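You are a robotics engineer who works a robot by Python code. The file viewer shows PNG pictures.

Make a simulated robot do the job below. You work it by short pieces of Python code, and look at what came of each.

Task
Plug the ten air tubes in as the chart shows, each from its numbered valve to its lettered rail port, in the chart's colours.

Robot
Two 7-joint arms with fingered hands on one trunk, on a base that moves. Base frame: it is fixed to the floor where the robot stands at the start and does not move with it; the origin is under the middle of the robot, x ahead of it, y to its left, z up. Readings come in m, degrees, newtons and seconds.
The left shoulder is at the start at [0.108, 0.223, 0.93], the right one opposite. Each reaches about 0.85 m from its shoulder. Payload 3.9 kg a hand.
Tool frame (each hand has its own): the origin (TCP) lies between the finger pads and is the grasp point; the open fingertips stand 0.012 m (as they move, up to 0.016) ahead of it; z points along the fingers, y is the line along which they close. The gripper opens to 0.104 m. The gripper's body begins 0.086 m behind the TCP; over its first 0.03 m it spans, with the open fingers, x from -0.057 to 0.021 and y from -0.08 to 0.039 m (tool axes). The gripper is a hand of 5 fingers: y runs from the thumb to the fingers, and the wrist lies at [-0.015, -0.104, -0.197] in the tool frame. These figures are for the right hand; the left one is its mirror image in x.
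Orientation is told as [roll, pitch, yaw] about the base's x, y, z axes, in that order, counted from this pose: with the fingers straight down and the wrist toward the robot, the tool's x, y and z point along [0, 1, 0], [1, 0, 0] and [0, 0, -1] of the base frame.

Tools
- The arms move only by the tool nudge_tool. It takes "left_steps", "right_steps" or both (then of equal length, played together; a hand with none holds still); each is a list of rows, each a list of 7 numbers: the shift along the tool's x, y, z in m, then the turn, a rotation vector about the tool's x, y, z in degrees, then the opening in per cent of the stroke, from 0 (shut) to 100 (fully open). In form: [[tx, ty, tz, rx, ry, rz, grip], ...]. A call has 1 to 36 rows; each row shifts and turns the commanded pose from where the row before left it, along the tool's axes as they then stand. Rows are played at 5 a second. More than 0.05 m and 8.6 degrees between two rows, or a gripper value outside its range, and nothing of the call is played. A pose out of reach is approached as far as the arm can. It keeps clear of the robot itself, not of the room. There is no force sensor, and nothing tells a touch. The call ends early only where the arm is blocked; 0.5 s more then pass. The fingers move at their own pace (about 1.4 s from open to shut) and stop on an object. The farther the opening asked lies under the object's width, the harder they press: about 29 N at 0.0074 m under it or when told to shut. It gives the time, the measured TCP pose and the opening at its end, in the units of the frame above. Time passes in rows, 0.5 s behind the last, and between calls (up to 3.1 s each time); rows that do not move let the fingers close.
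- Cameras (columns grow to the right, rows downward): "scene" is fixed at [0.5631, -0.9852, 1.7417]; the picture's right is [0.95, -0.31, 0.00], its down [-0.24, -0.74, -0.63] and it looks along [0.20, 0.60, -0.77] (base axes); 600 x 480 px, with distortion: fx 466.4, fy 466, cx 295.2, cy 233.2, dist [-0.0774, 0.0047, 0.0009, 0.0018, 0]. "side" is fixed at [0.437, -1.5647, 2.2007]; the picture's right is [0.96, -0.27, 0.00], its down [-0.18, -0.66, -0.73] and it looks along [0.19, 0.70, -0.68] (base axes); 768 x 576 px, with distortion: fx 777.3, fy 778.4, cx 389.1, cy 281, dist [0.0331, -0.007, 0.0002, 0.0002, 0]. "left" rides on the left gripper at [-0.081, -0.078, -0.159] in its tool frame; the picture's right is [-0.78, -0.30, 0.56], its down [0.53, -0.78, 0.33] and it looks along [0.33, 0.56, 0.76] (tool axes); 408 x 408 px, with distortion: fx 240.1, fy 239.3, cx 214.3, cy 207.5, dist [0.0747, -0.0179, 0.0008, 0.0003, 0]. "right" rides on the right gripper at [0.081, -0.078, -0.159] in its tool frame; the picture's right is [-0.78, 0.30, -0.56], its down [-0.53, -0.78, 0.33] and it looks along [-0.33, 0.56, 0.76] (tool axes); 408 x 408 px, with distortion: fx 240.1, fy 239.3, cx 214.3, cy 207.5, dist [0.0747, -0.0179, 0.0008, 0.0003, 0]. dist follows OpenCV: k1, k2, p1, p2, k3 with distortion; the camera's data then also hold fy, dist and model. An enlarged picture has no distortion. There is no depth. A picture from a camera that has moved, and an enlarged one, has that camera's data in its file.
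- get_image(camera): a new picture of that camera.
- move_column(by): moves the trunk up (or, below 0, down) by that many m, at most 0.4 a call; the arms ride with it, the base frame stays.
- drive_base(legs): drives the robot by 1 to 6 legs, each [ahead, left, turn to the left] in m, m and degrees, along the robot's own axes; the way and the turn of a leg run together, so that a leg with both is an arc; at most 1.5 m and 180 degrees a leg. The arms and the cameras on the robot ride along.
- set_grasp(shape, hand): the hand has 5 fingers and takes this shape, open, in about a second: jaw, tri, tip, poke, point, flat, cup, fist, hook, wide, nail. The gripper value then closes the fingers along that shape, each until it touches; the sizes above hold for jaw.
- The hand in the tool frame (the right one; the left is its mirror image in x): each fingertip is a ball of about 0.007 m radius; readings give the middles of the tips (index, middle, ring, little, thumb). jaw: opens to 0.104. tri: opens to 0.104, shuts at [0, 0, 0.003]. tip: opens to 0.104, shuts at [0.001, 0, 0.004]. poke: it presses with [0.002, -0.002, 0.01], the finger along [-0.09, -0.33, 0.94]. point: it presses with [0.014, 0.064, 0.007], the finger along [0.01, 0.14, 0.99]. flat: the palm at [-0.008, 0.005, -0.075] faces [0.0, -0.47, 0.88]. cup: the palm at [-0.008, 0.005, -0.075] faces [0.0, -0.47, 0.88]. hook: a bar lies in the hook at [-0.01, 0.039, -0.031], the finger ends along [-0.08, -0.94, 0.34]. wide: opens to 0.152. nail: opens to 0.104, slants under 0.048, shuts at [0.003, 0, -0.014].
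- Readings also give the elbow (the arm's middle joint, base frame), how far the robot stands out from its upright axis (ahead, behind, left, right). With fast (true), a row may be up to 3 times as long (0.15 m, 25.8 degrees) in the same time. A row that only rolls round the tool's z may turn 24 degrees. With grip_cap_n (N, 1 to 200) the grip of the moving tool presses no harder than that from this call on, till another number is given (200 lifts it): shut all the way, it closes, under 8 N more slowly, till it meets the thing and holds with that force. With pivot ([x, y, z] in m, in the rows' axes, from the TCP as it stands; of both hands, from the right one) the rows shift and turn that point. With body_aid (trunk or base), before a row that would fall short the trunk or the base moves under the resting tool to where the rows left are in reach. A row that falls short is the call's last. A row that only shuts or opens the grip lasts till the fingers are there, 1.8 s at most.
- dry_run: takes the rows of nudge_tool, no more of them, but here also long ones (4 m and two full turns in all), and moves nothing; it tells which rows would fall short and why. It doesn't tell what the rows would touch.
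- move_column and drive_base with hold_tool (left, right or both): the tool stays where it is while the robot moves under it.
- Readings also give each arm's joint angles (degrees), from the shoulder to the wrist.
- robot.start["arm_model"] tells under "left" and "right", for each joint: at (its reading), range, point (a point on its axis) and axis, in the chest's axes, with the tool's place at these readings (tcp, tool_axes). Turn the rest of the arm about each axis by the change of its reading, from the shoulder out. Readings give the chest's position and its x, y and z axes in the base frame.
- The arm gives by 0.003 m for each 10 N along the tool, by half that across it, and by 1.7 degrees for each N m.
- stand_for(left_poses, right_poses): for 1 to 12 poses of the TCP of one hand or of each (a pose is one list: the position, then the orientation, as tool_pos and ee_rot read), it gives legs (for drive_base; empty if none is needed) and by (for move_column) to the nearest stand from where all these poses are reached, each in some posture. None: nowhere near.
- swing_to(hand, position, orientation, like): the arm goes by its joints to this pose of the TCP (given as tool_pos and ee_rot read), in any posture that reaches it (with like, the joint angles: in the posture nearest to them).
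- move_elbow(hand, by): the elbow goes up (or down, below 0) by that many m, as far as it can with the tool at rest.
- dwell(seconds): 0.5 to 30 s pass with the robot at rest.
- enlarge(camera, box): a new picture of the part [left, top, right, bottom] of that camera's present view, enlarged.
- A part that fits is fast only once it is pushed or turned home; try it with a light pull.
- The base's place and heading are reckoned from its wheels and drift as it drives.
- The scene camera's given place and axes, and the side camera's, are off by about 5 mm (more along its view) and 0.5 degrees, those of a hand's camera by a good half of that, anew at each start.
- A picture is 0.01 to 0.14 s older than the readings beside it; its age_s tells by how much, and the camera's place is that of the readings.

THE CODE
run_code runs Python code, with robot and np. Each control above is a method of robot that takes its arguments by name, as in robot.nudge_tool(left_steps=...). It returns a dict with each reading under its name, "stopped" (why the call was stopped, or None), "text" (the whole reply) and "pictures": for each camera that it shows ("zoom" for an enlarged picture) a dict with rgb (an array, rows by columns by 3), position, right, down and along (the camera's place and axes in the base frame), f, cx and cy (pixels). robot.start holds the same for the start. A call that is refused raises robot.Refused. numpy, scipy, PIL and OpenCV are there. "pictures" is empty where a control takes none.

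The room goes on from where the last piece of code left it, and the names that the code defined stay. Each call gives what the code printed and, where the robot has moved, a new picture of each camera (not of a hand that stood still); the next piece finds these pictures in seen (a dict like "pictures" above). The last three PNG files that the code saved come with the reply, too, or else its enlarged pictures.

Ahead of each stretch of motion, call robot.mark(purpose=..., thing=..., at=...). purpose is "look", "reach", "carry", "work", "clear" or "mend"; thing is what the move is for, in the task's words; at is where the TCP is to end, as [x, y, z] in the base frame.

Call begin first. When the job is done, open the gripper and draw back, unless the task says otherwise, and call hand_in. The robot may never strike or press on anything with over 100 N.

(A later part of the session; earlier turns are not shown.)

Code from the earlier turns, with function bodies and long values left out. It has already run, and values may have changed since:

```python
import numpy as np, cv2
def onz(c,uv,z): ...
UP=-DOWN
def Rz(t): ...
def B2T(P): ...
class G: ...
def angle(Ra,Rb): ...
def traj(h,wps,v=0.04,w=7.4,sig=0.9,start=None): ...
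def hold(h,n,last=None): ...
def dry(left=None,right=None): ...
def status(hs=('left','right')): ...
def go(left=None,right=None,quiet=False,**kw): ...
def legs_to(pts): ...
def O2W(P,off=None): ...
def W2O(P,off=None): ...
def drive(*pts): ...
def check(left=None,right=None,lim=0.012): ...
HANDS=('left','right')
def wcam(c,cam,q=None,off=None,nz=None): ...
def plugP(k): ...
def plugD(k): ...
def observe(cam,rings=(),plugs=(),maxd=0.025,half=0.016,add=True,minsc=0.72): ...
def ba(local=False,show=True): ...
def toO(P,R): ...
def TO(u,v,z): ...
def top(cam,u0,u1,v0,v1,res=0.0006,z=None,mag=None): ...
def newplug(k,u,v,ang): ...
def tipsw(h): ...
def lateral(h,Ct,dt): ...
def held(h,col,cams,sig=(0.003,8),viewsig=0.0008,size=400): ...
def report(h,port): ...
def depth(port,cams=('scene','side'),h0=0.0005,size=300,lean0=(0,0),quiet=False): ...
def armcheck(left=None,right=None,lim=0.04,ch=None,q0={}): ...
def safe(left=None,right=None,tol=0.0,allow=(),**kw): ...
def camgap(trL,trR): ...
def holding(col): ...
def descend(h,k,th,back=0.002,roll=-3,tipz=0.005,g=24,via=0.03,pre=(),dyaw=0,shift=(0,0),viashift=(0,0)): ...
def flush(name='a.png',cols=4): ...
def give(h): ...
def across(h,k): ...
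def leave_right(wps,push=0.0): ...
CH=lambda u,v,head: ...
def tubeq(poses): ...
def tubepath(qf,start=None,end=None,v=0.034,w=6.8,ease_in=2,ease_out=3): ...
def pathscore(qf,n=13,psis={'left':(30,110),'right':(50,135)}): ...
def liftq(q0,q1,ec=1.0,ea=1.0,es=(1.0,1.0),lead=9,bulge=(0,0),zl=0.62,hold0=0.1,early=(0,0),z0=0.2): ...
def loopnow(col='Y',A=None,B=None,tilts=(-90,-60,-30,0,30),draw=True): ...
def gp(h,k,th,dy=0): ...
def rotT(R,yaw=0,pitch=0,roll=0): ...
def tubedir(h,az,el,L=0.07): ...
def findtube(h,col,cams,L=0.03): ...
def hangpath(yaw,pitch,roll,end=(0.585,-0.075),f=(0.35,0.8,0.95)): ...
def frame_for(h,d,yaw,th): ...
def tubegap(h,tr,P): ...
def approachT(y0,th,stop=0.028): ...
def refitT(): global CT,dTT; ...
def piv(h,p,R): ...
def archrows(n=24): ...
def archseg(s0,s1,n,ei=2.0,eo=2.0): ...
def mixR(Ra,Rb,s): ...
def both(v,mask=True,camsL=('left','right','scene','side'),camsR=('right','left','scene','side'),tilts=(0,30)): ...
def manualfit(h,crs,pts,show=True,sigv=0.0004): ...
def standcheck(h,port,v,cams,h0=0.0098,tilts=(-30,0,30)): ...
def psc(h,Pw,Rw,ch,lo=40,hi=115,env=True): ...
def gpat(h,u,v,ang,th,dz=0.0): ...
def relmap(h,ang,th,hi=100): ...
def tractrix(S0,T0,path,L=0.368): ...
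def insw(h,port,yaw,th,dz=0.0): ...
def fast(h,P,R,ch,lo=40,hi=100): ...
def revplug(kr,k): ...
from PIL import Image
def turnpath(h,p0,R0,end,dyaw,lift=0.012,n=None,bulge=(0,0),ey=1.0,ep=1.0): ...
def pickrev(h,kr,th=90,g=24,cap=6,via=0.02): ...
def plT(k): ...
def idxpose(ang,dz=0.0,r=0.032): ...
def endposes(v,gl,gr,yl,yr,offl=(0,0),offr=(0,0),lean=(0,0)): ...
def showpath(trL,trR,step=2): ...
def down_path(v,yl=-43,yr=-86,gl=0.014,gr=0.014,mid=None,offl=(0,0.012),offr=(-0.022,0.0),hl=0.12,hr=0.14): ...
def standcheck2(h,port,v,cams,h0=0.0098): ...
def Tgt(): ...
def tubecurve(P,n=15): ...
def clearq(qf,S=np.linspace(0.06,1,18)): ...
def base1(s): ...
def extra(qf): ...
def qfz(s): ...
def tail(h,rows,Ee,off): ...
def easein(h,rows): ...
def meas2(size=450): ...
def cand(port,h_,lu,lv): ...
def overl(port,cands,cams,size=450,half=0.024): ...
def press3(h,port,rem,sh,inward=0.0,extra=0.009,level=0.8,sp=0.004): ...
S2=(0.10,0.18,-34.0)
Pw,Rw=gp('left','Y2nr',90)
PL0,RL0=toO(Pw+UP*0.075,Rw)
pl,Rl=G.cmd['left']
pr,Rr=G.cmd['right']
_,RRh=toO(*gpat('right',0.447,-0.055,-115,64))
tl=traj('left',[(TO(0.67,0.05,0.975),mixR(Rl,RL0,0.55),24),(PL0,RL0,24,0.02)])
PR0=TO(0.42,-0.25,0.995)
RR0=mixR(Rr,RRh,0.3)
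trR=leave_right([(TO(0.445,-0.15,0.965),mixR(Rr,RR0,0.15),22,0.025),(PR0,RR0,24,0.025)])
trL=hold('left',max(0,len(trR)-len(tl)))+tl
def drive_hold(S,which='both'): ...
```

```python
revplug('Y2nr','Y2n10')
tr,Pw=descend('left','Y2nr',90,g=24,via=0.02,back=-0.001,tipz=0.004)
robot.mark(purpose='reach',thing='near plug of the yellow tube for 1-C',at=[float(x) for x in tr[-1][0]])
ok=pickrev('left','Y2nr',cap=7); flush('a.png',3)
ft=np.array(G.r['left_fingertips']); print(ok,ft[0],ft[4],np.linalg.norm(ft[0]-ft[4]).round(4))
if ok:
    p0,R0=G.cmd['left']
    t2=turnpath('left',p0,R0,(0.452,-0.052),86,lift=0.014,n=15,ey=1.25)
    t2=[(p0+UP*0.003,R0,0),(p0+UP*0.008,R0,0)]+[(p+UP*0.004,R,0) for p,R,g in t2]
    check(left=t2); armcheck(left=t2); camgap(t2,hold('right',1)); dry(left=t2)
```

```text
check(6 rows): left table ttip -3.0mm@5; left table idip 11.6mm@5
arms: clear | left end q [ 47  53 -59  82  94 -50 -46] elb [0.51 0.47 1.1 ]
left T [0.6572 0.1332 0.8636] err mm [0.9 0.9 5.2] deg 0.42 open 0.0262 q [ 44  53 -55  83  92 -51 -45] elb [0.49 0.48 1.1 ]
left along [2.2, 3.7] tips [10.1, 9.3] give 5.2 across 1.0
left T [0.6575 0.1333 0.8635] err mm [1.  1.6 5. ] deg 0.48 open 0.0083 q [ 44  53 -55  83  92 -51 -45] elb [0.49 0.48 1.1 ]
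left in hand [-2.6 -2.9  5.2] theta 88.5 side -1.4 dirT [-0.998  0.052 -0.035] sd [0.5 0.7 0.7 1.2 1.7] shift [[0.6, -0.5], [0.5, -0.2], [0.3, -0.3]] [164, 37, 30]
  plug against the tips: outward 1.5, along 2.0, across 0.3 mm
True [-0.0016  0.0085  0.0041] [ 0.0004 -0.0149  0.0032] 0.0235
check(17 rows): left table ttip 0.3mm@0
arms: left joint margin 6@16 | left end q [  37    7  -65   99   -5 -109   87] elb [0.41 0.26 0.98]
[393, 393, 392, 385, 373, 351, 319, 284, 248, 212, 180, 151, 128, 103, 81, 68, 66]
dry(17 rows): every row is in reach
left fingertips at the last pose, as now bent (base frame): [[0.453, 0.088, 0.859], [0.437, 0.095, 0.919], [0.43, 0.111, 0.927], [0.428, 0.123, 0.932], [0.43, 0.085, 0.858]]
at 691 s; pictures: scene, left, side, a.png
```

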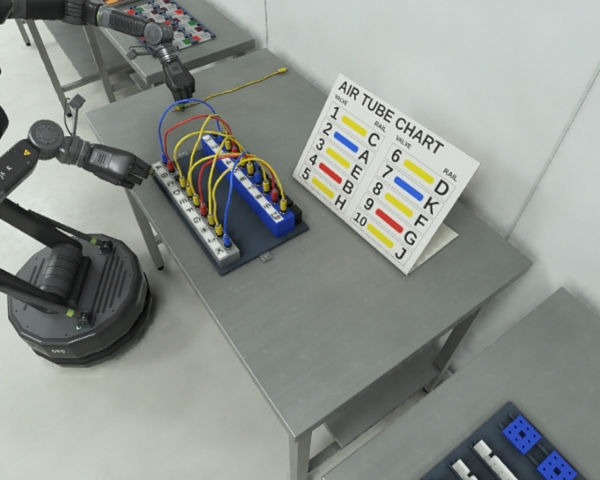

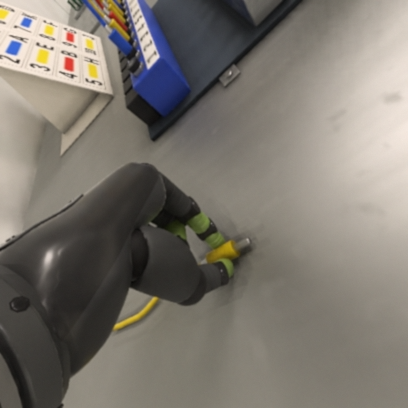

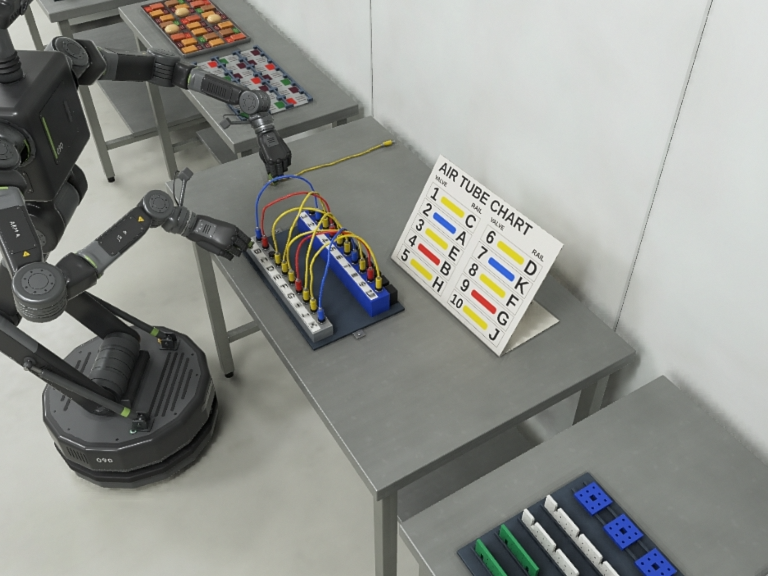

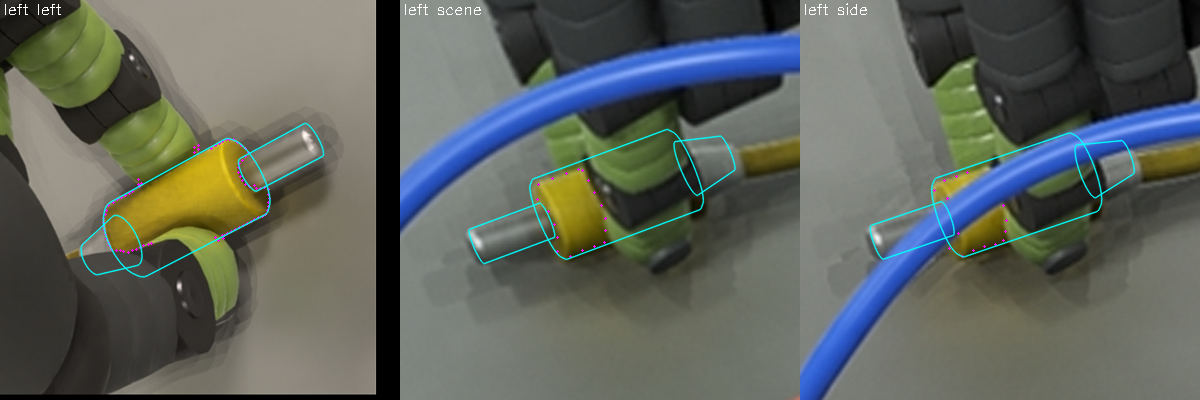

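```python
robot.mark(purpose='carry',thing='near plug of the yellow tube for 1-C',at=[float(x) for x in t2[-1][0]])
safe(left=t2,grip_cap_n=7)
im=top('scene',0.38,0.92,-0.15,0.2,res=0.0008); im2=top('side',0.38,0.92,-0.15,0.2,res=0.0008); Image.fromarray(np.hstack([im,im2])).save('t1.png')
G.ims=[]; held('left','Y',('left','scene','side'),sig=(0.003,8)); lateral('left',*G.inh['left']); flush('a.png',3); print(B2T(G.plug['left'][0]))
```

```text
check(17 rows): left table ttip 0.3mm@0
arms: left joint margin 6@16 | left end q [  37    7  -65   99   -5 -109   87] elb [0.41 0.26 0.98]
left T [ 0.4512 -0.0397  0.8616] err mm [-1.1  1.2 -0.8] deg 0.30 open 0.0092 q [  33    6  -62  100   -9 -109   83] elb [0.39 0.27 0.97]
left in hand [-2.5 -3.   5.1] theta 88.0 side -2.0 dirT [-0.132 -0.99  -0.042] sd [1.  1.1 1.5 1.9 3.2] shift [[-0.0, -0.0], [0.0, 0.0], [0.0, 0.0]] [189, 0, 0]
  plug against the tips: outward 1.9, along 2.0, across 0.1 mm
[ 0.4482 -0.0522  0.8563]
at 695 s; pictures: scene, left, side, t1.png, a.png
```

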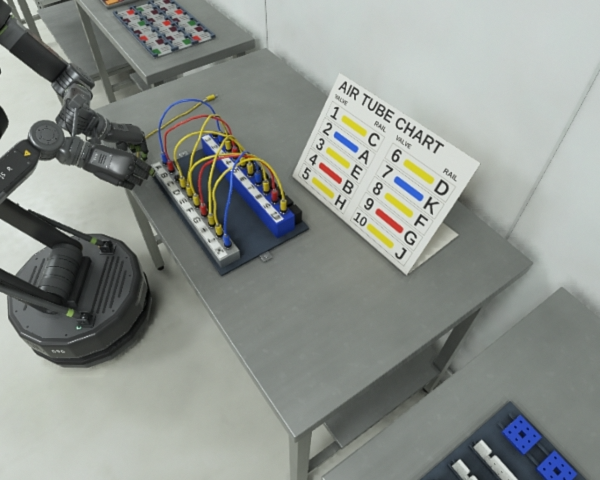

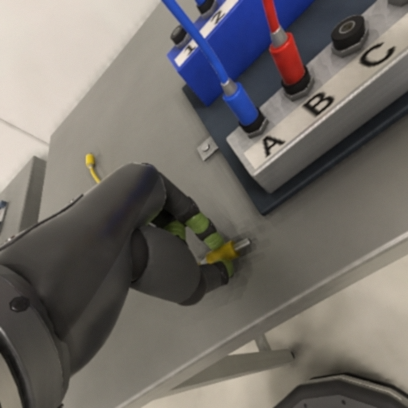

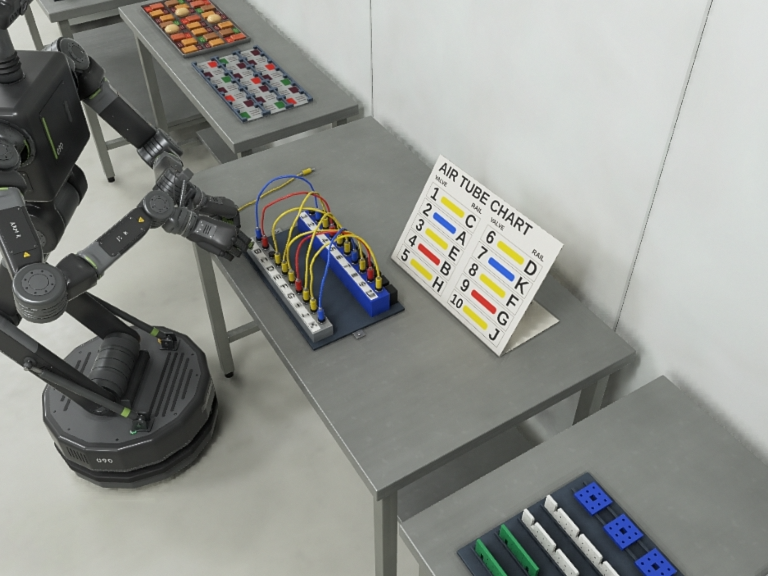

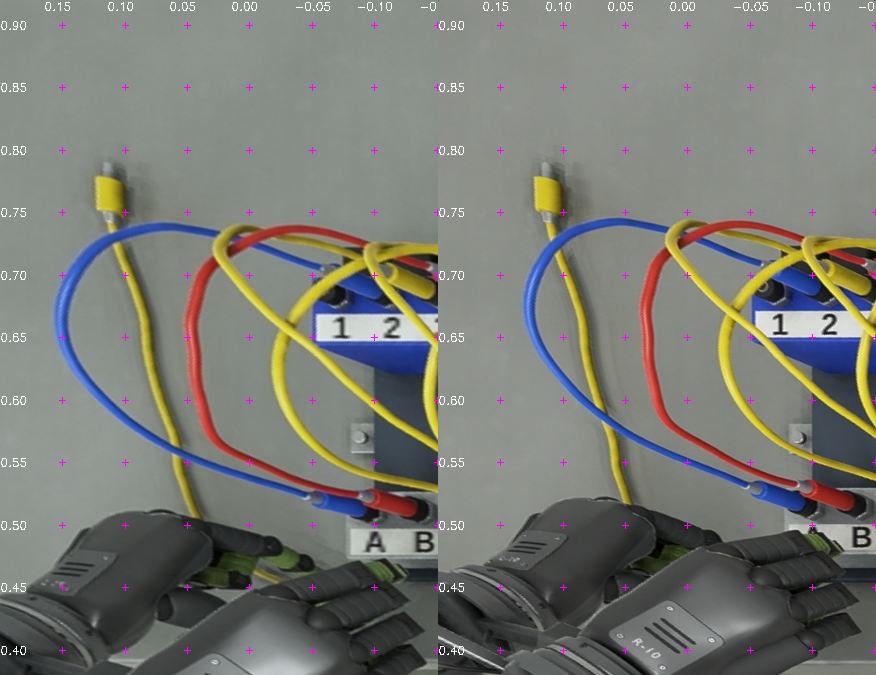

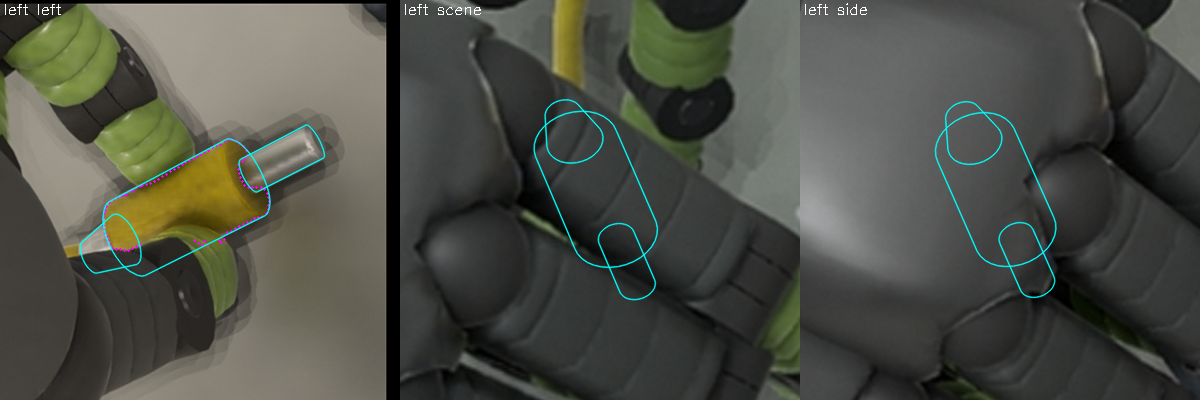

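```python
pe,Re=G.cmd['left']
relrows=[(pe-UP*0.0005,Re,12),(pe-UP*0.0005,Re,24)]
PLh,RLh=toO(*gpat('left',0.765,0.111,5,52,dz=0.055))
PRh,RRh=toO(*gpat('right',0.442,-0.052,-118,64,dz=0.06))
st=(pe-UP*0.0005,Re,24)
tl=traj('left',[(pe+UP*0.035,Re,24,0.02),(TO(0.57,0.07,0.95),mixR(Re,RLh,0.42),24),(PLh,RLh,24,0.02)],start=st)
tR=traj('right',[(TO(0.42,-0.15,0.975),mixR(G.cmd['right'][1],RRh,0.55),24),(PRh,RRh,24,0.015)])
trR=hold('right',max(0,len(tl)-len(tR)))+tR; print(len(tl),len(tR))
d_=dict(left=G.cmd['left']); camgap(tl,trR); check(tl,trR); armcheck(tl,trR); dry(tl,trR)
robot.mark(purpose='clear',thing='near plug of the yellow tube for 1-C',at=[float(x) for x in pe])
go(left=relrows)
robot.mark(purpose='reach',thing='both plugs of the yellow tube for 1-C',at=[float(x) for x in PLh])
safe(tl,trR)
im=top('right',0.38,0.55,-0.14,0.06,res=0.0004); im2=top('side',0.38,0.55,-0.14,0.06,res=0.0004); Image.fromarray(np.hstack([im,im2])).save('t1.png')
```

```text
23 16
[65, 61, 61, 77, 95, 119, 149, 174, 179, 166, 149, 133, 119, 110, 106, 104, 103, 104, 107, 111, 117, 121, 122]
check(23 rows): left table ttip 2.9mm@0
arms: left joint margin 5@2; right joint margin 7@19 | left end q [ 35  48 -40  91  40 -42 -29] elb [0.48 0.47 1.07] | right end q [  72    5 -100  101   30 -107   81] elb [ 0.23 -0.19  1.14]
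dry(23 rows): every row is in reach
left fingertips at the last pose, as now bent (base frame): [[0.696, 0.331, 0.909], [0.662, 0.33, 0.964], [0.669, 0.337, 0.979], [0.674, 0.34, 0.991], [0.687, 0.352, 0.909]]
right fingertips at the last pose, as now bent (base frame): [[0.454, 0.083, 0.916], [0.431, 0.102, 0.964], [0.425, 0.091, 0.978], [0.422, 0.084, 0.99], [0.415, 0.09, 0.915]]
left T [ 0.4509 -0.0416  0.8623] err mm [-0.9 -0.7  0.3] deg 0.37 open 0.03 q [  34    6  -63  100   -8 -109   84] elb [0.39 0.27 0.98]
check(23 rows): left table ttip 2.9mm@0
arms: left joint margin 5@2; right joint margin 7@20 | left end q [ 35  48 -40  92  40 -42 -29] elb [0.48 0.47 1.07] | right end q [  72    5 -100  101   30 -107   81] elb [ 0.23 -0.2   1.14]
left T [0.7581 0.1299 0.912 ] err mm [-0.1  0.7 -0.5] deg 0.35 open 0.027 q [ 54  57 -70  93  37 -33  -9] elb [0.5  0.5  1.13]
right T [ 0.4426 -0.038   0.9174] err mm [-0.8  1.8 -0.4] deg 0.24 open 0.0276 q [  65    6  -93  102   22 -111   74] elb [ 0.22 -0.19  1.1 ]
at 702 s; pictures: scene, right, left, side, t1.png
```

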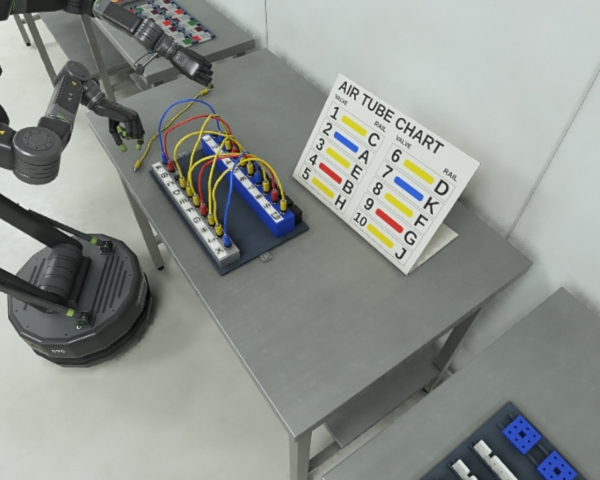

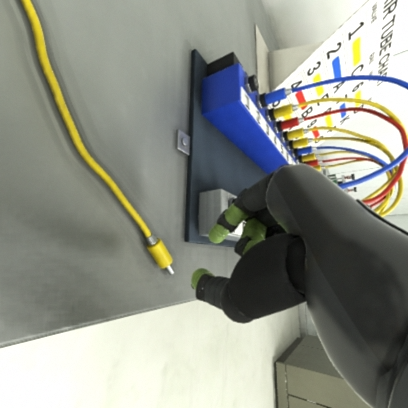

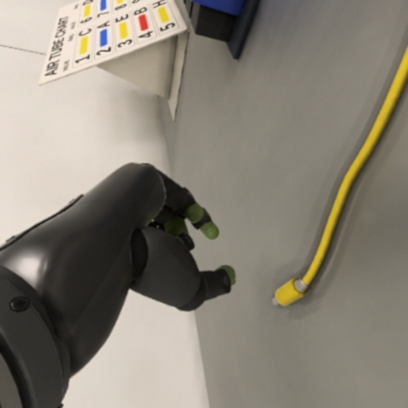

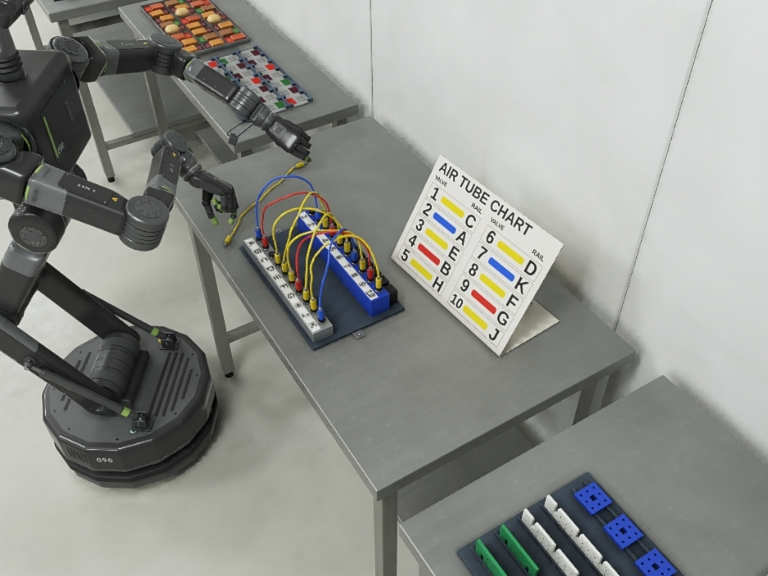

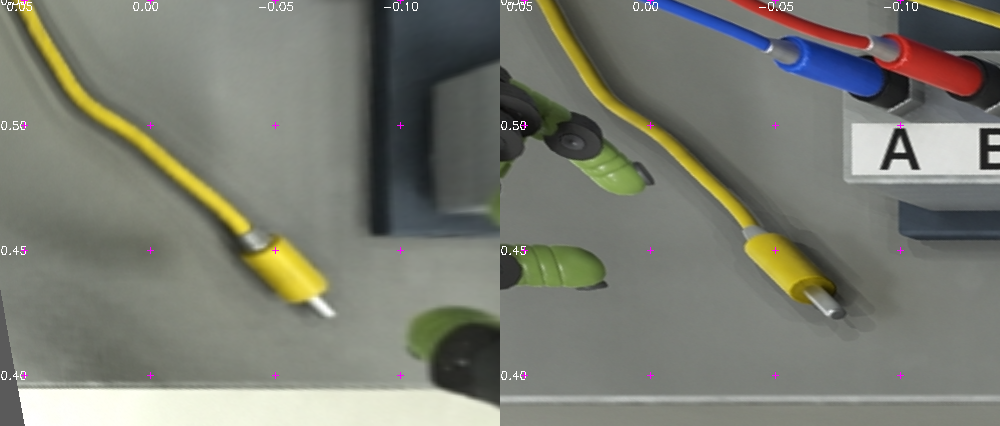

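```python
im=top('left',0.68,0.84,0.06,0.22,res=0.0004); im2=top('side',0.68,0.84,0.06,0.22,res=0.0004); Image.fromarray(np.hstack([im,im2])).save('t1.png')
z=robot.get_image(camera='left')['pictures']['left']; cw=wcam(z,'left')
c_=B2T(onz(cw,np.array([288.,293.]),G.zp)); s_=B2T(onz(cw,np.array([274.,303.]),G.zp)); k_=B2T(onz(cw,np.array([303.,283.]),G.zp)); print(c_,s_,k_)
newplug('Y2n11',0.442,-0.055,-133); newplug('Y2f11',c_[0],c_[1],np.degrees(np.arctan2(s_[1]-k_[1],s_[0]-k_[0])))
G.ims=[]; G.tubemask=None
observe('right',plugs=['Y2n11']); observe('left',plugs=['Y2f11'])
for c in ('scene','side'): observe(c,plugs=['Y2n11','Y2f11'])
ba(local=True); flush('a.png',3); print(plT('Y2n11'),plT('Y2f11'))
```

```text
[0.7654 0.1517 0.8575] [0.7901 0.1536 0.8575] [0.7435 0.1504 0.8575]
right Y2n11(0.1,2.1,-2.8deg) rim 0.81
left Y2f11(-3.6,-1.1,-0.6deg) rim 0.82
scene Y2n11(1.1,-0.5,-2.2deg) rim 0.52 Y2f11(-4.8,-0.8,-4.6deg) rim 0.36 REJECTED
side Y2n11(0.8,-0.6,-1.5deg) rim 0.52 Y2f11(-4.8,-0.8,-3.3deg) rim 0.43 REJECTED
off [ -2.1 -15.6] -1.43 rms 0.19
 nz right [ 0.8 -0.   0.4] [ 0.01  0.08 -0.01]
 nz left [ 0. -0.  0.] [ 0.  0. -0.]
(np.float64(0.4429), np.float64(-0.0556), np.float64(-134.9)) (np.float64(0.7617), np.float64(0.1514), np.float64(3.1))
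at 702 s; pictures: t1.png, a.png
```

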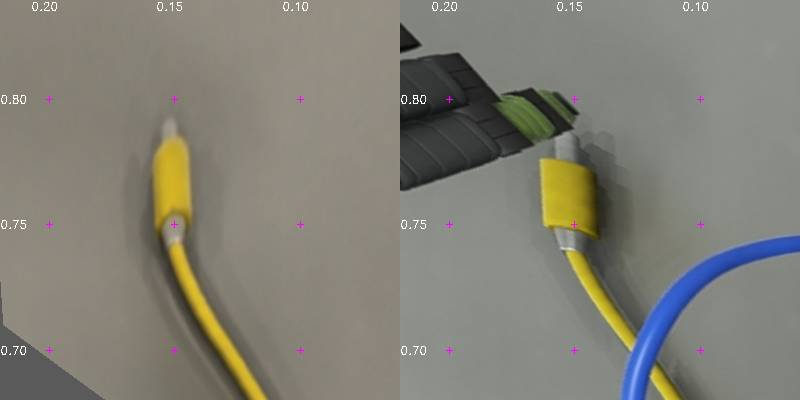

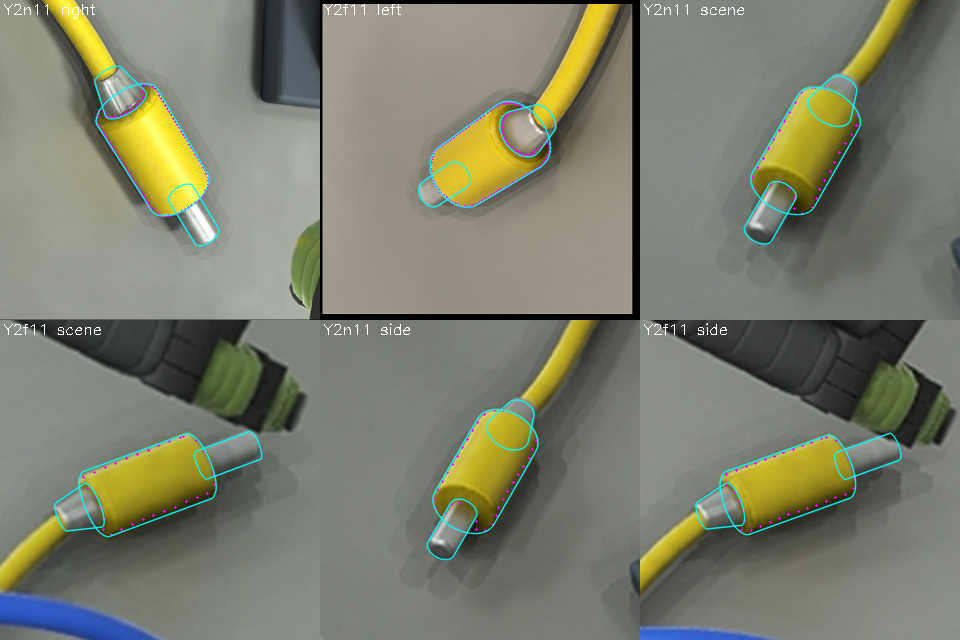

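```python
trL,_=descend('left','Y2f11',52,g=24,via=0.022,dyaw=0,back=0.001,tipz=0.0045)
trR,_=descend('right','Y2n11',64,g=24,via=0.022,dyaw=6,back=0.001,tipz=0.0045)
camgap(trL,trR)
robot.mark(purpose='reach',thing='both plugs of the yellow tube for 1-C',at=[float(x) for x in trL[-1][0]])
safe(trL,trR,grip_cap_n=7); good=True; rows={}
for h,k in (('left','Y2f11'),('right','Y2n11')):
    al=[round(float((t-plugP(k))@plugD(k))*1000,1) for t in tipsw(h)]; tz_=[round(float(t[2]-G.zt)*1000,1) for t in tipsw(h)]; gv=give(h); ac=across(h,k)
    print(h,'along',al,'tips',tz_,'give %.1f across %.1f'%(gv*1000,ac*1000)); good&=abs(np.mean(al))<5 and abs(ac)<0.004 and max(tz_)<11.5 and gv<0.0068
    p,R=G.cmd[h]; s=R[:,1]*ac*0.5-UP*np.clip(0.0032-gv,0,0.002); rows[h]=[(p+s*0.6,R,0),(p+s,R,0),(p+s,R,0),(p+s,R,0)]
if good:
    go(**rows,grip_cap_n=7); G.ims=[]; holding('Y'); flush('a.png',3)
    for h in HANDS: ft=np.array(G.r[h+'_fingertips']); print(h,ft[0],ft[4],np.linalg.norm(ft[0]-ft[4]).round(4))
```

```text
[121, 118, 120, 120, 120, 120]
check(6 rows): left table ttip -2.2mm@5; right table ttip -3.1mm@5; left table idip 9.0mm@5; right table idip 9.6mm@5
arms: right joint margin 6@0 | left end q [ 50  60 -75  89  34 -21  -6] elb [0.5  0.5  1.13] | right end q [  68    1 -103   90   30 -106   89] elb [ 0.24 -0.17  1.11]
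left T [0.7523 0.1701 0.8604] err mm [-1.5  0.5  1.8] deg 0.65 open 0.0273 q [ 46  60 -70  90  34 -22  -9] elb [0.48 0.52 1.13]
right T [ 0.4441 -0.0398  0.862 ] err mm [-1.4  4.2  4. ] deg 0.27 open 0.0269 q [  59    2  -94   90   19 -110   81] elb [ 0.22 -0.16  1.08]
left along [-1.7, -1.9] tips [8.2, 9.0] give 1.8 across -0.0
right along [-5.2, -0.2] tips [8.7, 9.2] give 4.0 across 1.5
left T [0.7536 0.1713 0.8607] err mm [-0.6  1.9  3.4] deg 0.74 open 0.0095 q [ 46  60 -70  90  34 -22  -9] elb [0.49 0.51 1.12]
right T [ 0.4455 -0.0418  0.8637] err mm [-0.2  3.1  5.6] deg 0.35 open 0.0063 q [  59    2  -94   90   19 -110   81] elb [ 0.22 -0.16  1.07]
left in hand [-1.4  0.2  3.9] theta 52.4 side 0.8 dirT [0.999 0.044 0.018] sd [0.6 0.7 0.6 1.3 1. ] shift [[-0.1, 0.2], [-0.0, 0.2], [0.1, 0.1]] [186, 25, 28]
  plug against the tips: outward 1.9, along -1.8, across 0.3 mm
right in hand [-0.8 -1.4  6.8] theta 64.4 side -3.9 dirT [-0.675 -0.737  0.   ] sd [0.5 0.8 0.6 0.6 0.7] shift [[0.1, 0.5], [0.1, -0.2], [0.4, -0.4]] [185, 58, 60]
  plug against the tips: outward 2.8, along 1.0, across -0.2 mm
left [-0.0005  0.0116  0.0038] [ 0.0029 -0.0117  0.0032] 0.0236
right [0.0009 0.0106 0.0042] [-0.0031 -0.013   0.0034] 0.0239
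at 706 s; pictures: scene, right, left, side, a.png
```

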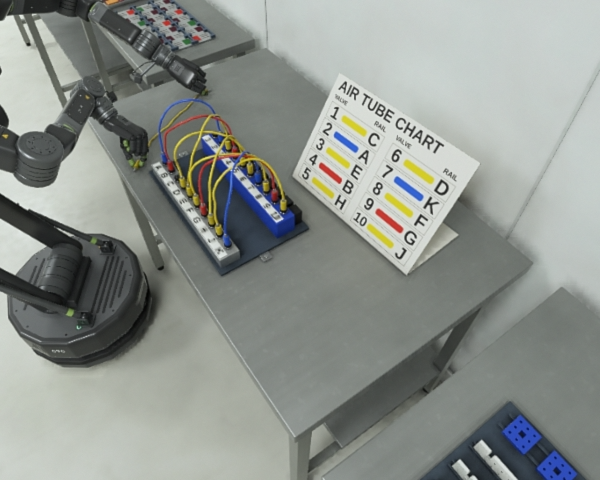

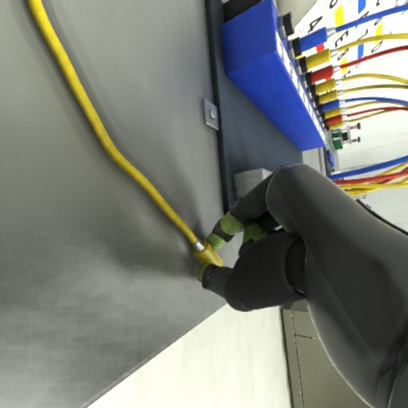

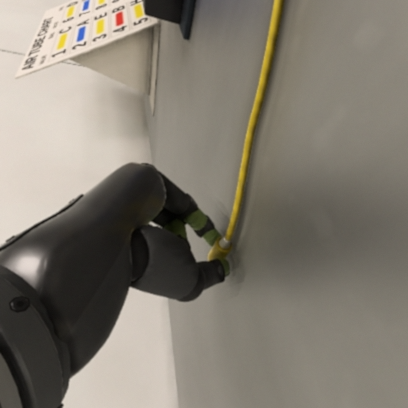

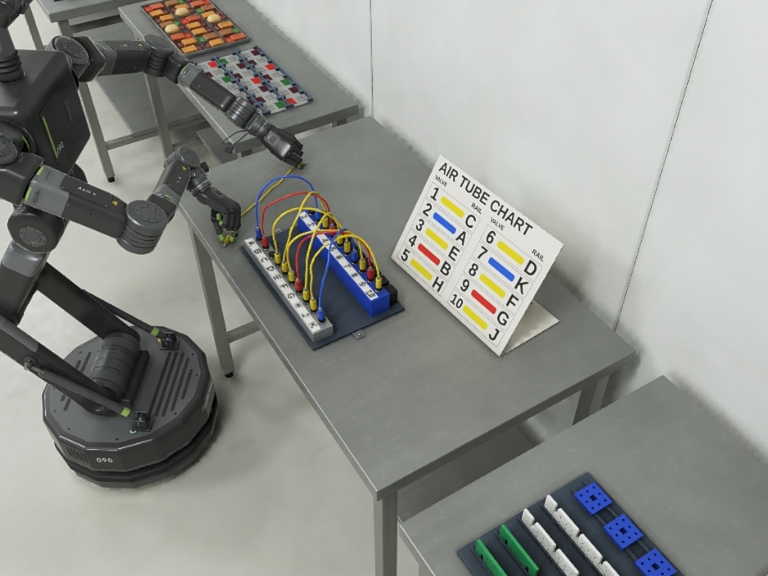

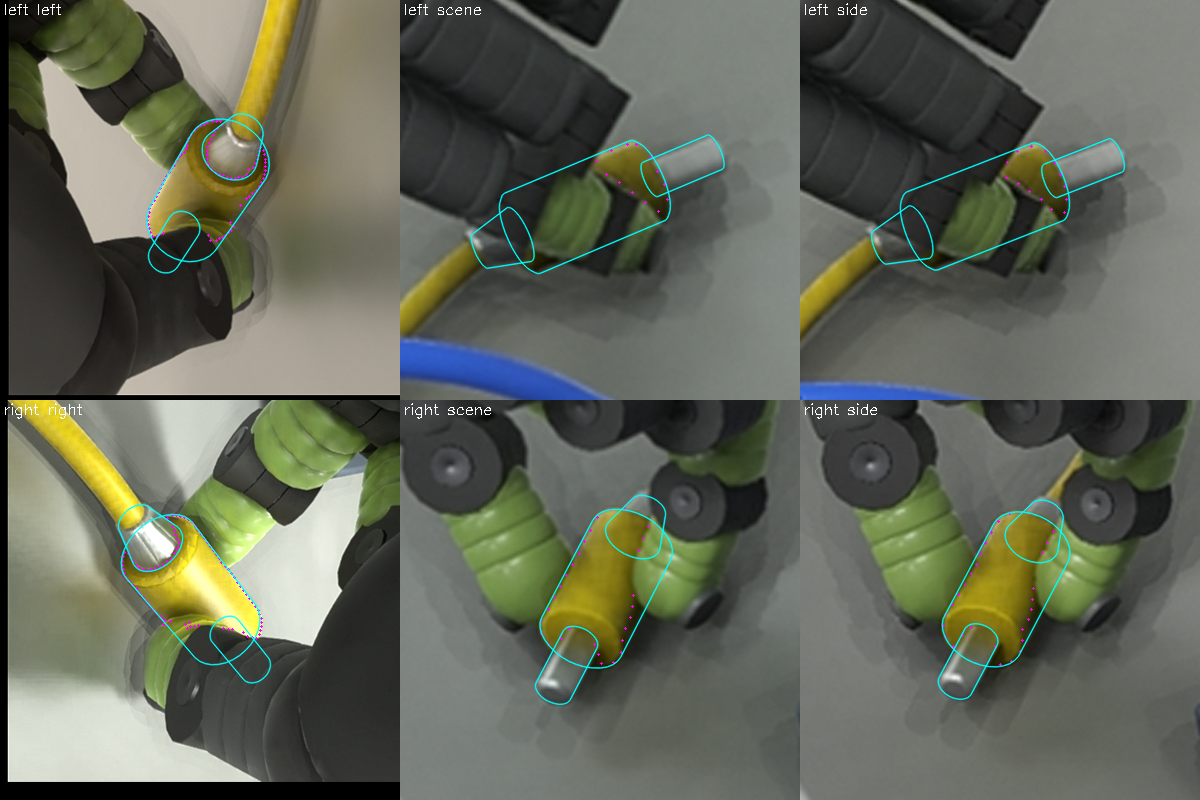

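```python
v='1'; ARC=np.vstack([W2O(x) for k in G.arch for x in G.arch[k][::2]])
E=endposes(v,0.125,0.145,-50,-80,(0,0.015),(-0.025,0.0))
now=[G.cmd[h] for h in HANDS]; q0=tubeq(now); q1=tubeq(E); print(q0.round(3)); print(q1.round(3))
qf=liftq(q0,q1,ec=1.5,ea=1.0,es=(1,1),lead=8,zl=0.6,hold0=0.25,z0=0.12)
print((clearq(qf)*1000).round(0).T); print(pathscore(qf).T.round(1))
trL,trR=tubepath(qf,now,E); print(len(trL)); showpath(trL,trR); camgap(trL,trR); check(trL,trR); armcheck(trL,trR); dry(trL,trR)
```

```text
[ 0.552  0.231  0.853 51.65   0.346  0.001 -0.354 -0.126 -4.048  3.173]
[  0.59    0.012   1.092  44.552   0.202   0.002  90.     90.    -13.12   16.88 ]
[[ 28.  28.  32.  41.  55.  65.  66.  71.  72.  72.  68.  63.  60.  56.  56.  51.  47.  50.]
 [123. 119. 115. 106. 100.  96.  92.  89.  88.  85.  77.  65.  54.  42.  31.  20.  13.  10.]]
[[3.4 3.5 3.6 3.6 3.6 3.8 4.  4.2 4.1 4.  3.9 3.8 3.4]
 [1.2 1.5 1.8 1.8 1.8 1.4 1.2 1.  1.  0.9 1.  1.1 1.2]]
19
0 [0.741 0.149 0.861] az   3 pit  1 [ 0.455 -0.044  0.86 ] az-133 pit  1 span 0.346
2 [0.741 0.149 0.872] az   3 pit 13 [ 0.455 -0.044  0.871] az-133 pit 13 span 0.345
4 [0.738 0.148 0.904] az   7 pit 26 [ 0.457 -0.042  0.902] az-134 pit 26 span 0.339
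6 [0.735 0.135 0.972] az  10 pit 36 [ 0.459 -0.046  0.971] az-137 pit 36 span 0.330
8 [0.728 0.111 1.038] az  14 pit 44 [ 0.46  -0.059  1.037] az-140 pit 45 span 0.318
10 [0.718 0.072 1.089] az  19 pit 55 [ 0.461 -0.083  1.088] az-144 pit 55 span 0.299
12 [0.702 0.018 1.093] az  23 pit 66 [ 0.465 -0.117  1.091] az-147 pit 66 span 0.273
14 [ 0.682 -0.045  1.093] az  27 pit 78 [ 0.47  -0.16   1.091] az-151 pit 78 span 0.241
16 [ 0.664 -0.101  1.093] az  27 pit 87 [ 0.475 -0.198  1.091] az-153 pit 87 span 0.212
18 [ 0.657 -0.121  1.093] az -57 pit 90 [ 0.477 -0.213  1.091] az 127 pit 90 span 0.202
18 [ 0.657 -0.121  1.093] az -57 pit 90 [ 0.477 -0.213  1.091] az 127 pit 90 span 0.202
[124, 140, 163, 183, 202, 218, 229, 240, 251, 261, 273, 283, 276, 255, 234, 214, 199, 189, 186]
check(19 rows): left table ttip 4.1mm@0; right table ttip 4.6mm@0
arms: right joint margin 7@0 | left end q [ 75  30 -69  58 116 -49  12] elb [0.55 0.32 1.17] | right end q [ 56  47 -71 124  -2 -72 148] elb [ 0.02 -0.31  1.12]
dry(19 rows): every row is in reach
left fingertips at the last pose, as now bent (base frame): [[0.671, 0.078, 1.073], [0.687, 0.131, 1.102], [0.692, 0.146, 1.095], [0.698, 0.156, 1.089], [0.652, 0.093, 1.072]]
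right fingertips at the last pose, as now bent (base frame): [[0.521, -0.068, 1.076], [0.462, -0.081, 1.092], [0.448, -0.087, 1.08], [0.44, -0.091, 1.073], [0.507, -0.048, 1.071]]
at 706 s; pictures: scene, side
```

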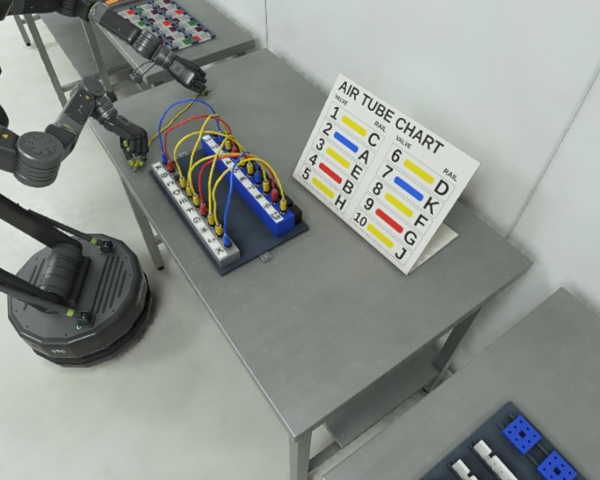

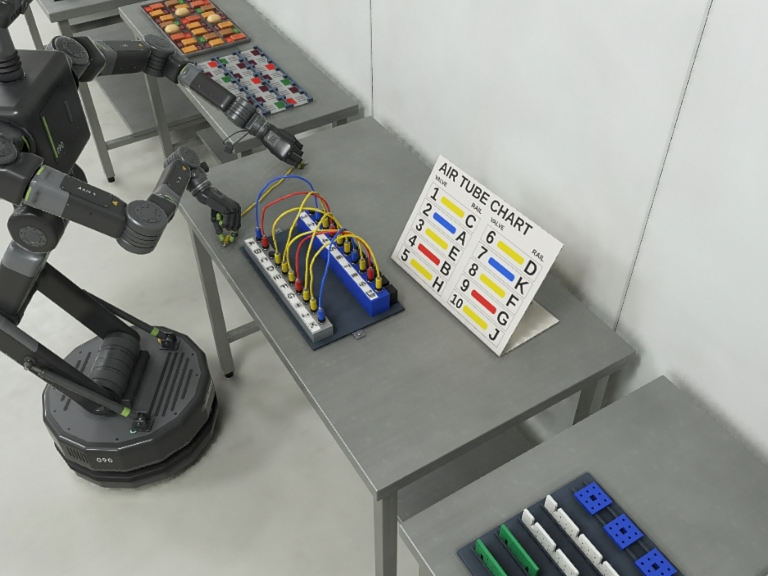

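```python
robot.mark(purpose='carry',thing='yellow tube for 1-C',at=[float(x) for x in E[0][0]])
safe(trL[:13],trR[:13],grip_cap_n=6)
G.ims=[]; G.tubemask=None; print(holding('Y')); flush('a.png',3); P=loopnow('Y',tilts=(-90,-60,-30,0,30,60,90))
```

```text
check(13 rows): left table ttip 4.1mm@0; right table ttip 4.6mm@0
arms: right joint margin 7@0 | left end q [ 76  46 -65  69 105 -61   0] elb [0.55 0.41 1.19] | right end q [ 68  36 -76 130  18 -91 126] elb [ 0.09 -0.3   1.14]
left T [0.7082 0.0418 1.0783] err mm [-1.4  0.7 -0.2] deg 0.23 open 0.0106 q [ 83  48 -79  70 114 -55  -2] elb [0.54 0.43 1.22]
right T [ 0.458  -0.1112  1.0812] err mm [0.8 1.2 1.4] deg 0.39 open 0.0066 q [ 55  31 -62 131  12 -96 114] elb [ 0.1  -0.28  1.09]
left in hand [-2.4  1.1  4.3] theta 47.2 side 5.8 dirT [ 0.346  0.035 -0.938] sd [0.5 0.7 0.6 0.8 0.5] shift [[0.0, 0.0], [-0.1, -0.0], [0.2, -0.1]] [193, 62, 69]
  plug against the tips: outward 3.0, along -1.6, across 1.5 mm
right in hand [-0.5 -2.   6.7] theta 69.5 side -1.1 dirT [-0.396 -0.292 -0.87 ] sd [0.5 0.7 0.7 0.8 1.4] shift [[0.1, 0.1], [-0.1, -0.0], [0.1, -0.1]] [178, 35, 23]
  plug against the tips: outward 3.2, along 1.2, across 0.8 mm
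True
costs [12, 12, 12, 12, 13, 15, 15] apex [ 0.558 -0.032  1.184] tilt to the right -16
at 710 s; pictures: scene, right, left, side, a.png, b.png
```

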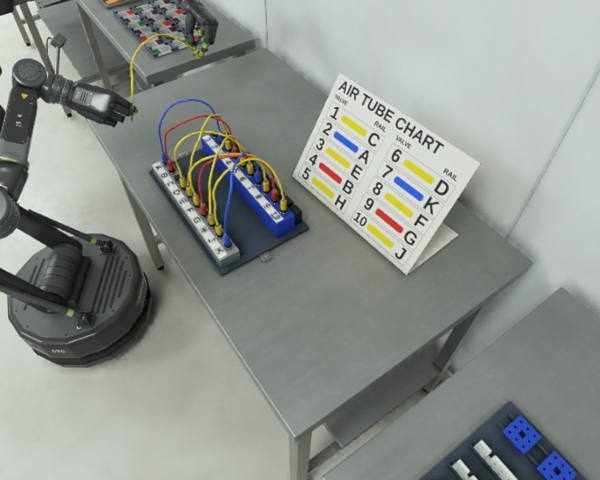

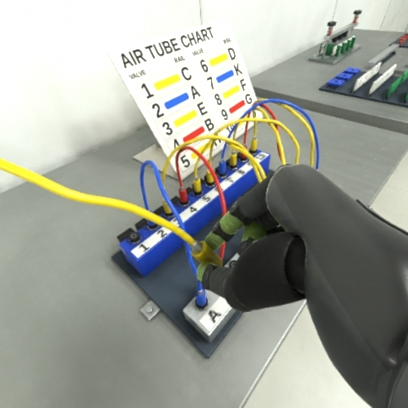

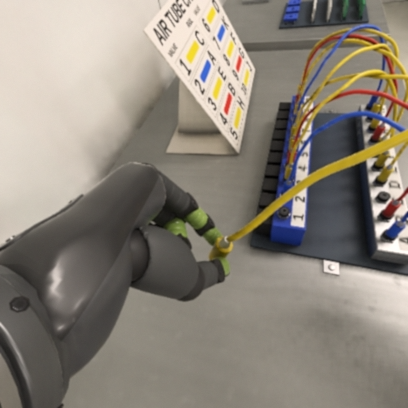

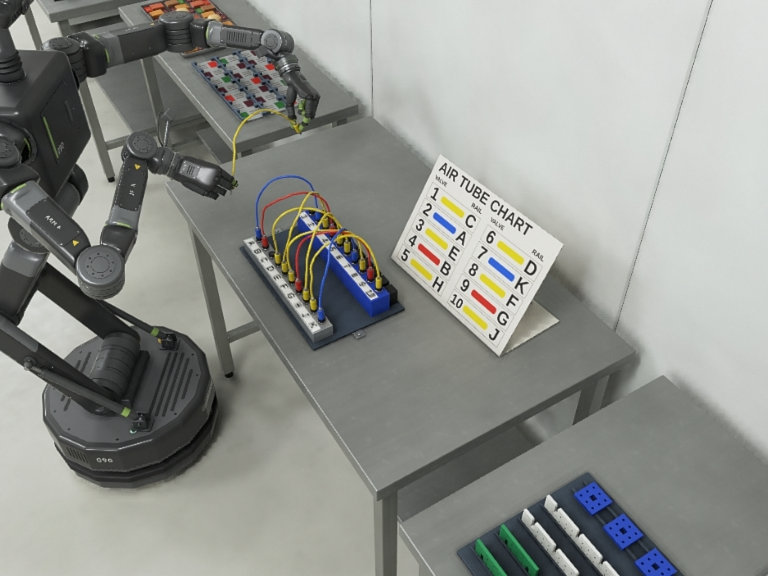

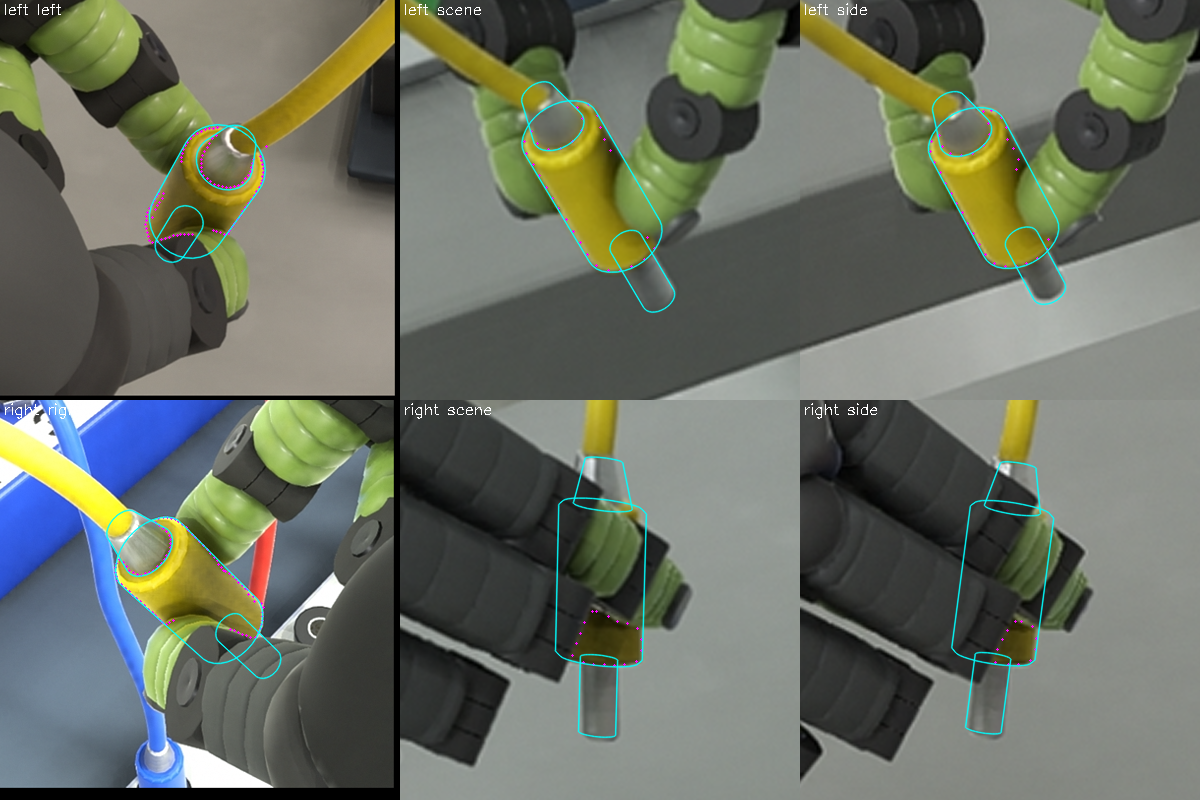

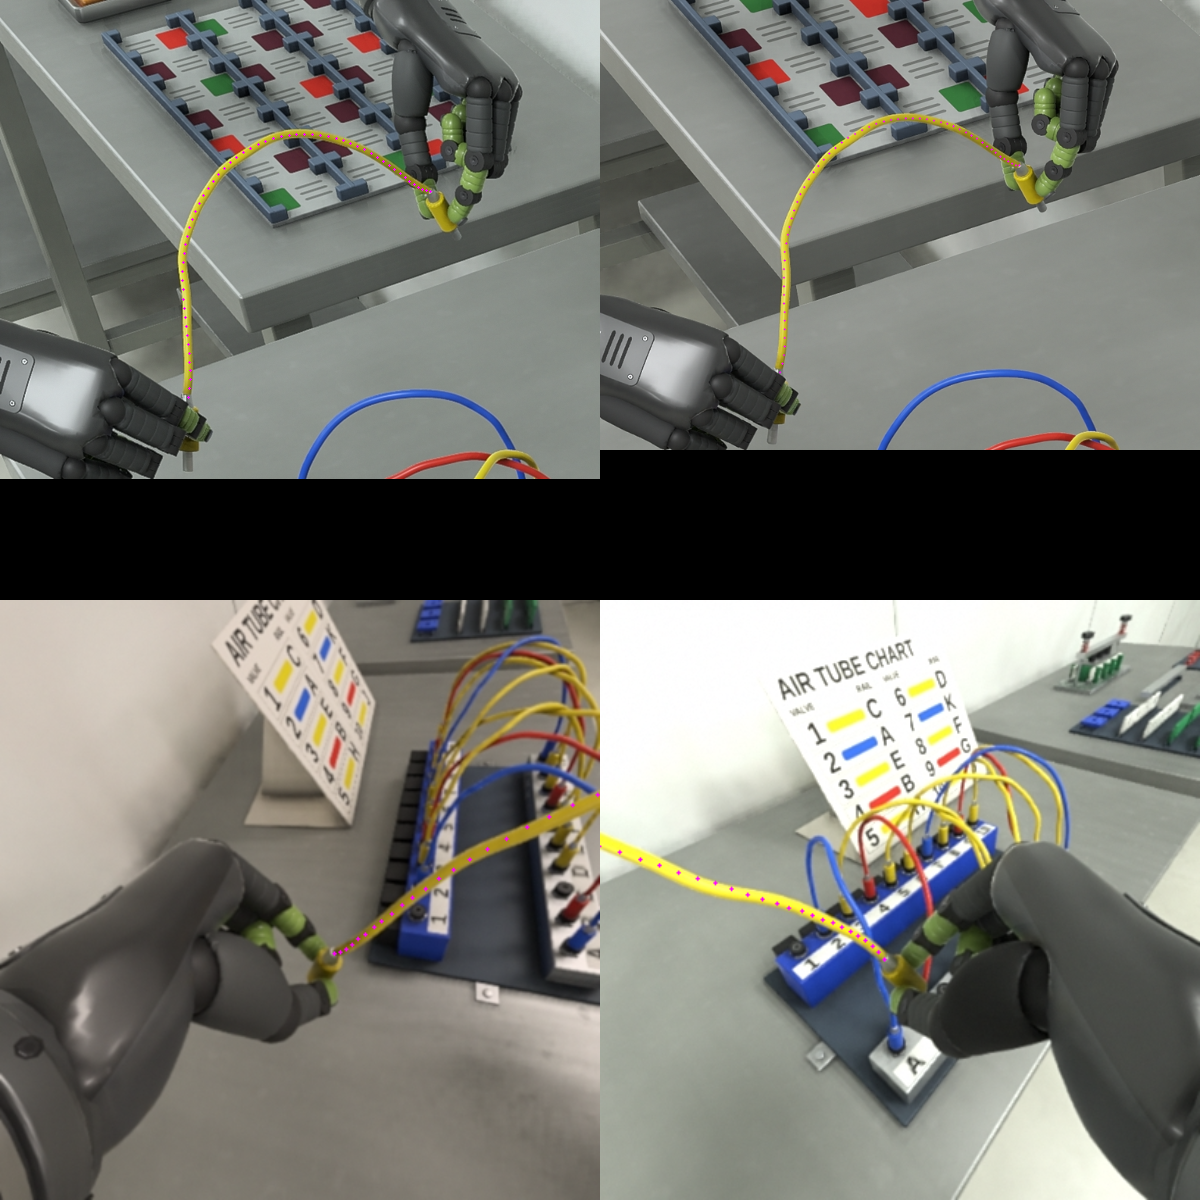

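```python
a,b=down_path('1',yl=-43,yr=-88,gl=0.014,gr=0.014,hl=0.11,hr=0.13); print(len(a),len(b))
camgap(a,b)
robot.mark(purpose='carry',thing='yellow tube for 1-C',at=[float(x) for x in a[-1][0]])
safe(a,b,grip_cap_n=6)
G.ims=[]
for h in HANDS: observe(h,rings=['1','C'],half=0.008)
ba(local=True); G.ims=[]; G.tubemask=None
def meas3(cl=('left','right','side'),cr=('right','left','side'),size=450):
    G.ims=[]
    held('left','Y',cl,sig=(0.002,5),size=size); lateral('left',*G.inh['left']); a=report('left','1')
    held('right','Y',cr,sig=(0.002,5),size=size); lateral('right',*G.inh['right']); b=report('right','C'); flush('a.png',3); return a,b
meas3()
```

```text
14 16
[273, 264, 248, 229, 210, 193, 182, 178, 175, 170, 164, 160, 158, 157, 158, 158]
check(16 rows): clear
arms: clear | left end q [ 72  26 -81  53 115 -38  16] elb [0.54 0.29 1.15] | right end q [ 34  33 -66 105 -29 -65 160] elb [ 0.02 -0.24  1.01]
left T [ 0.6623 -0.1173  0.9669] err mm [-0.2  1.2  0.7] deg 0.29 open 0.0101 q [ 71  26 -79  55 112 -38  18] elb [0.54 0.31 1.15]
right T [ 0.4987 -0.2006  0.9423] err mm [-0.6  2.5 -0.2] deg 0.22 open 0.0069 q [ 28  30 -58 105 -31 -62 154] elb [ 0.02 -0.22  0.99]
left 
right 
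off [ -2.1 -15.6] -1.43 rms 0.19
 nz right [ 0.8 -0.   0.4] [ 0.01  0.08 -0.01]
 nz left [ 0. -0.  0.] [ 0.  0. -0.]
left in hand [-2.2  0.8  4.7] theta 50.9 side 1.3 dirT [-0.014  0.104 -0.994] sd [0.5 0.5 0.6 0.5 0.7] shift [[-0.0, 1.5], [0.2, -1.3], [0.5, -1.0]] [189, 101, 60]
  plug against the tips: outward 2.6, along -0.8, across 1.3 mm
  left -> 1: tip off (u,v) -0.46 2.60, height 15.27 mm; lean -0.8 6.0 deg
right in hand [ 0.5 -1.9  6.3] theta 66.5 side 0.3 dirT [ 0.058 -0.015 -0.998] sd [0.5 0.6 0.6 0.7 0.6] shift [[-1.3, -1.3], [-1.1, 0.8], [-1.8, 0.9]] [178, 241, 47]
  plug against the tips: outward 3.5, along -0.7, across -0.8 mm
  right -> C: tip off (u,v) 1.45 1.13, height 14.93 mm; lean 3.3 -0.9 deg
at 715 s; pictures: scene, right, left, side, a.png
```

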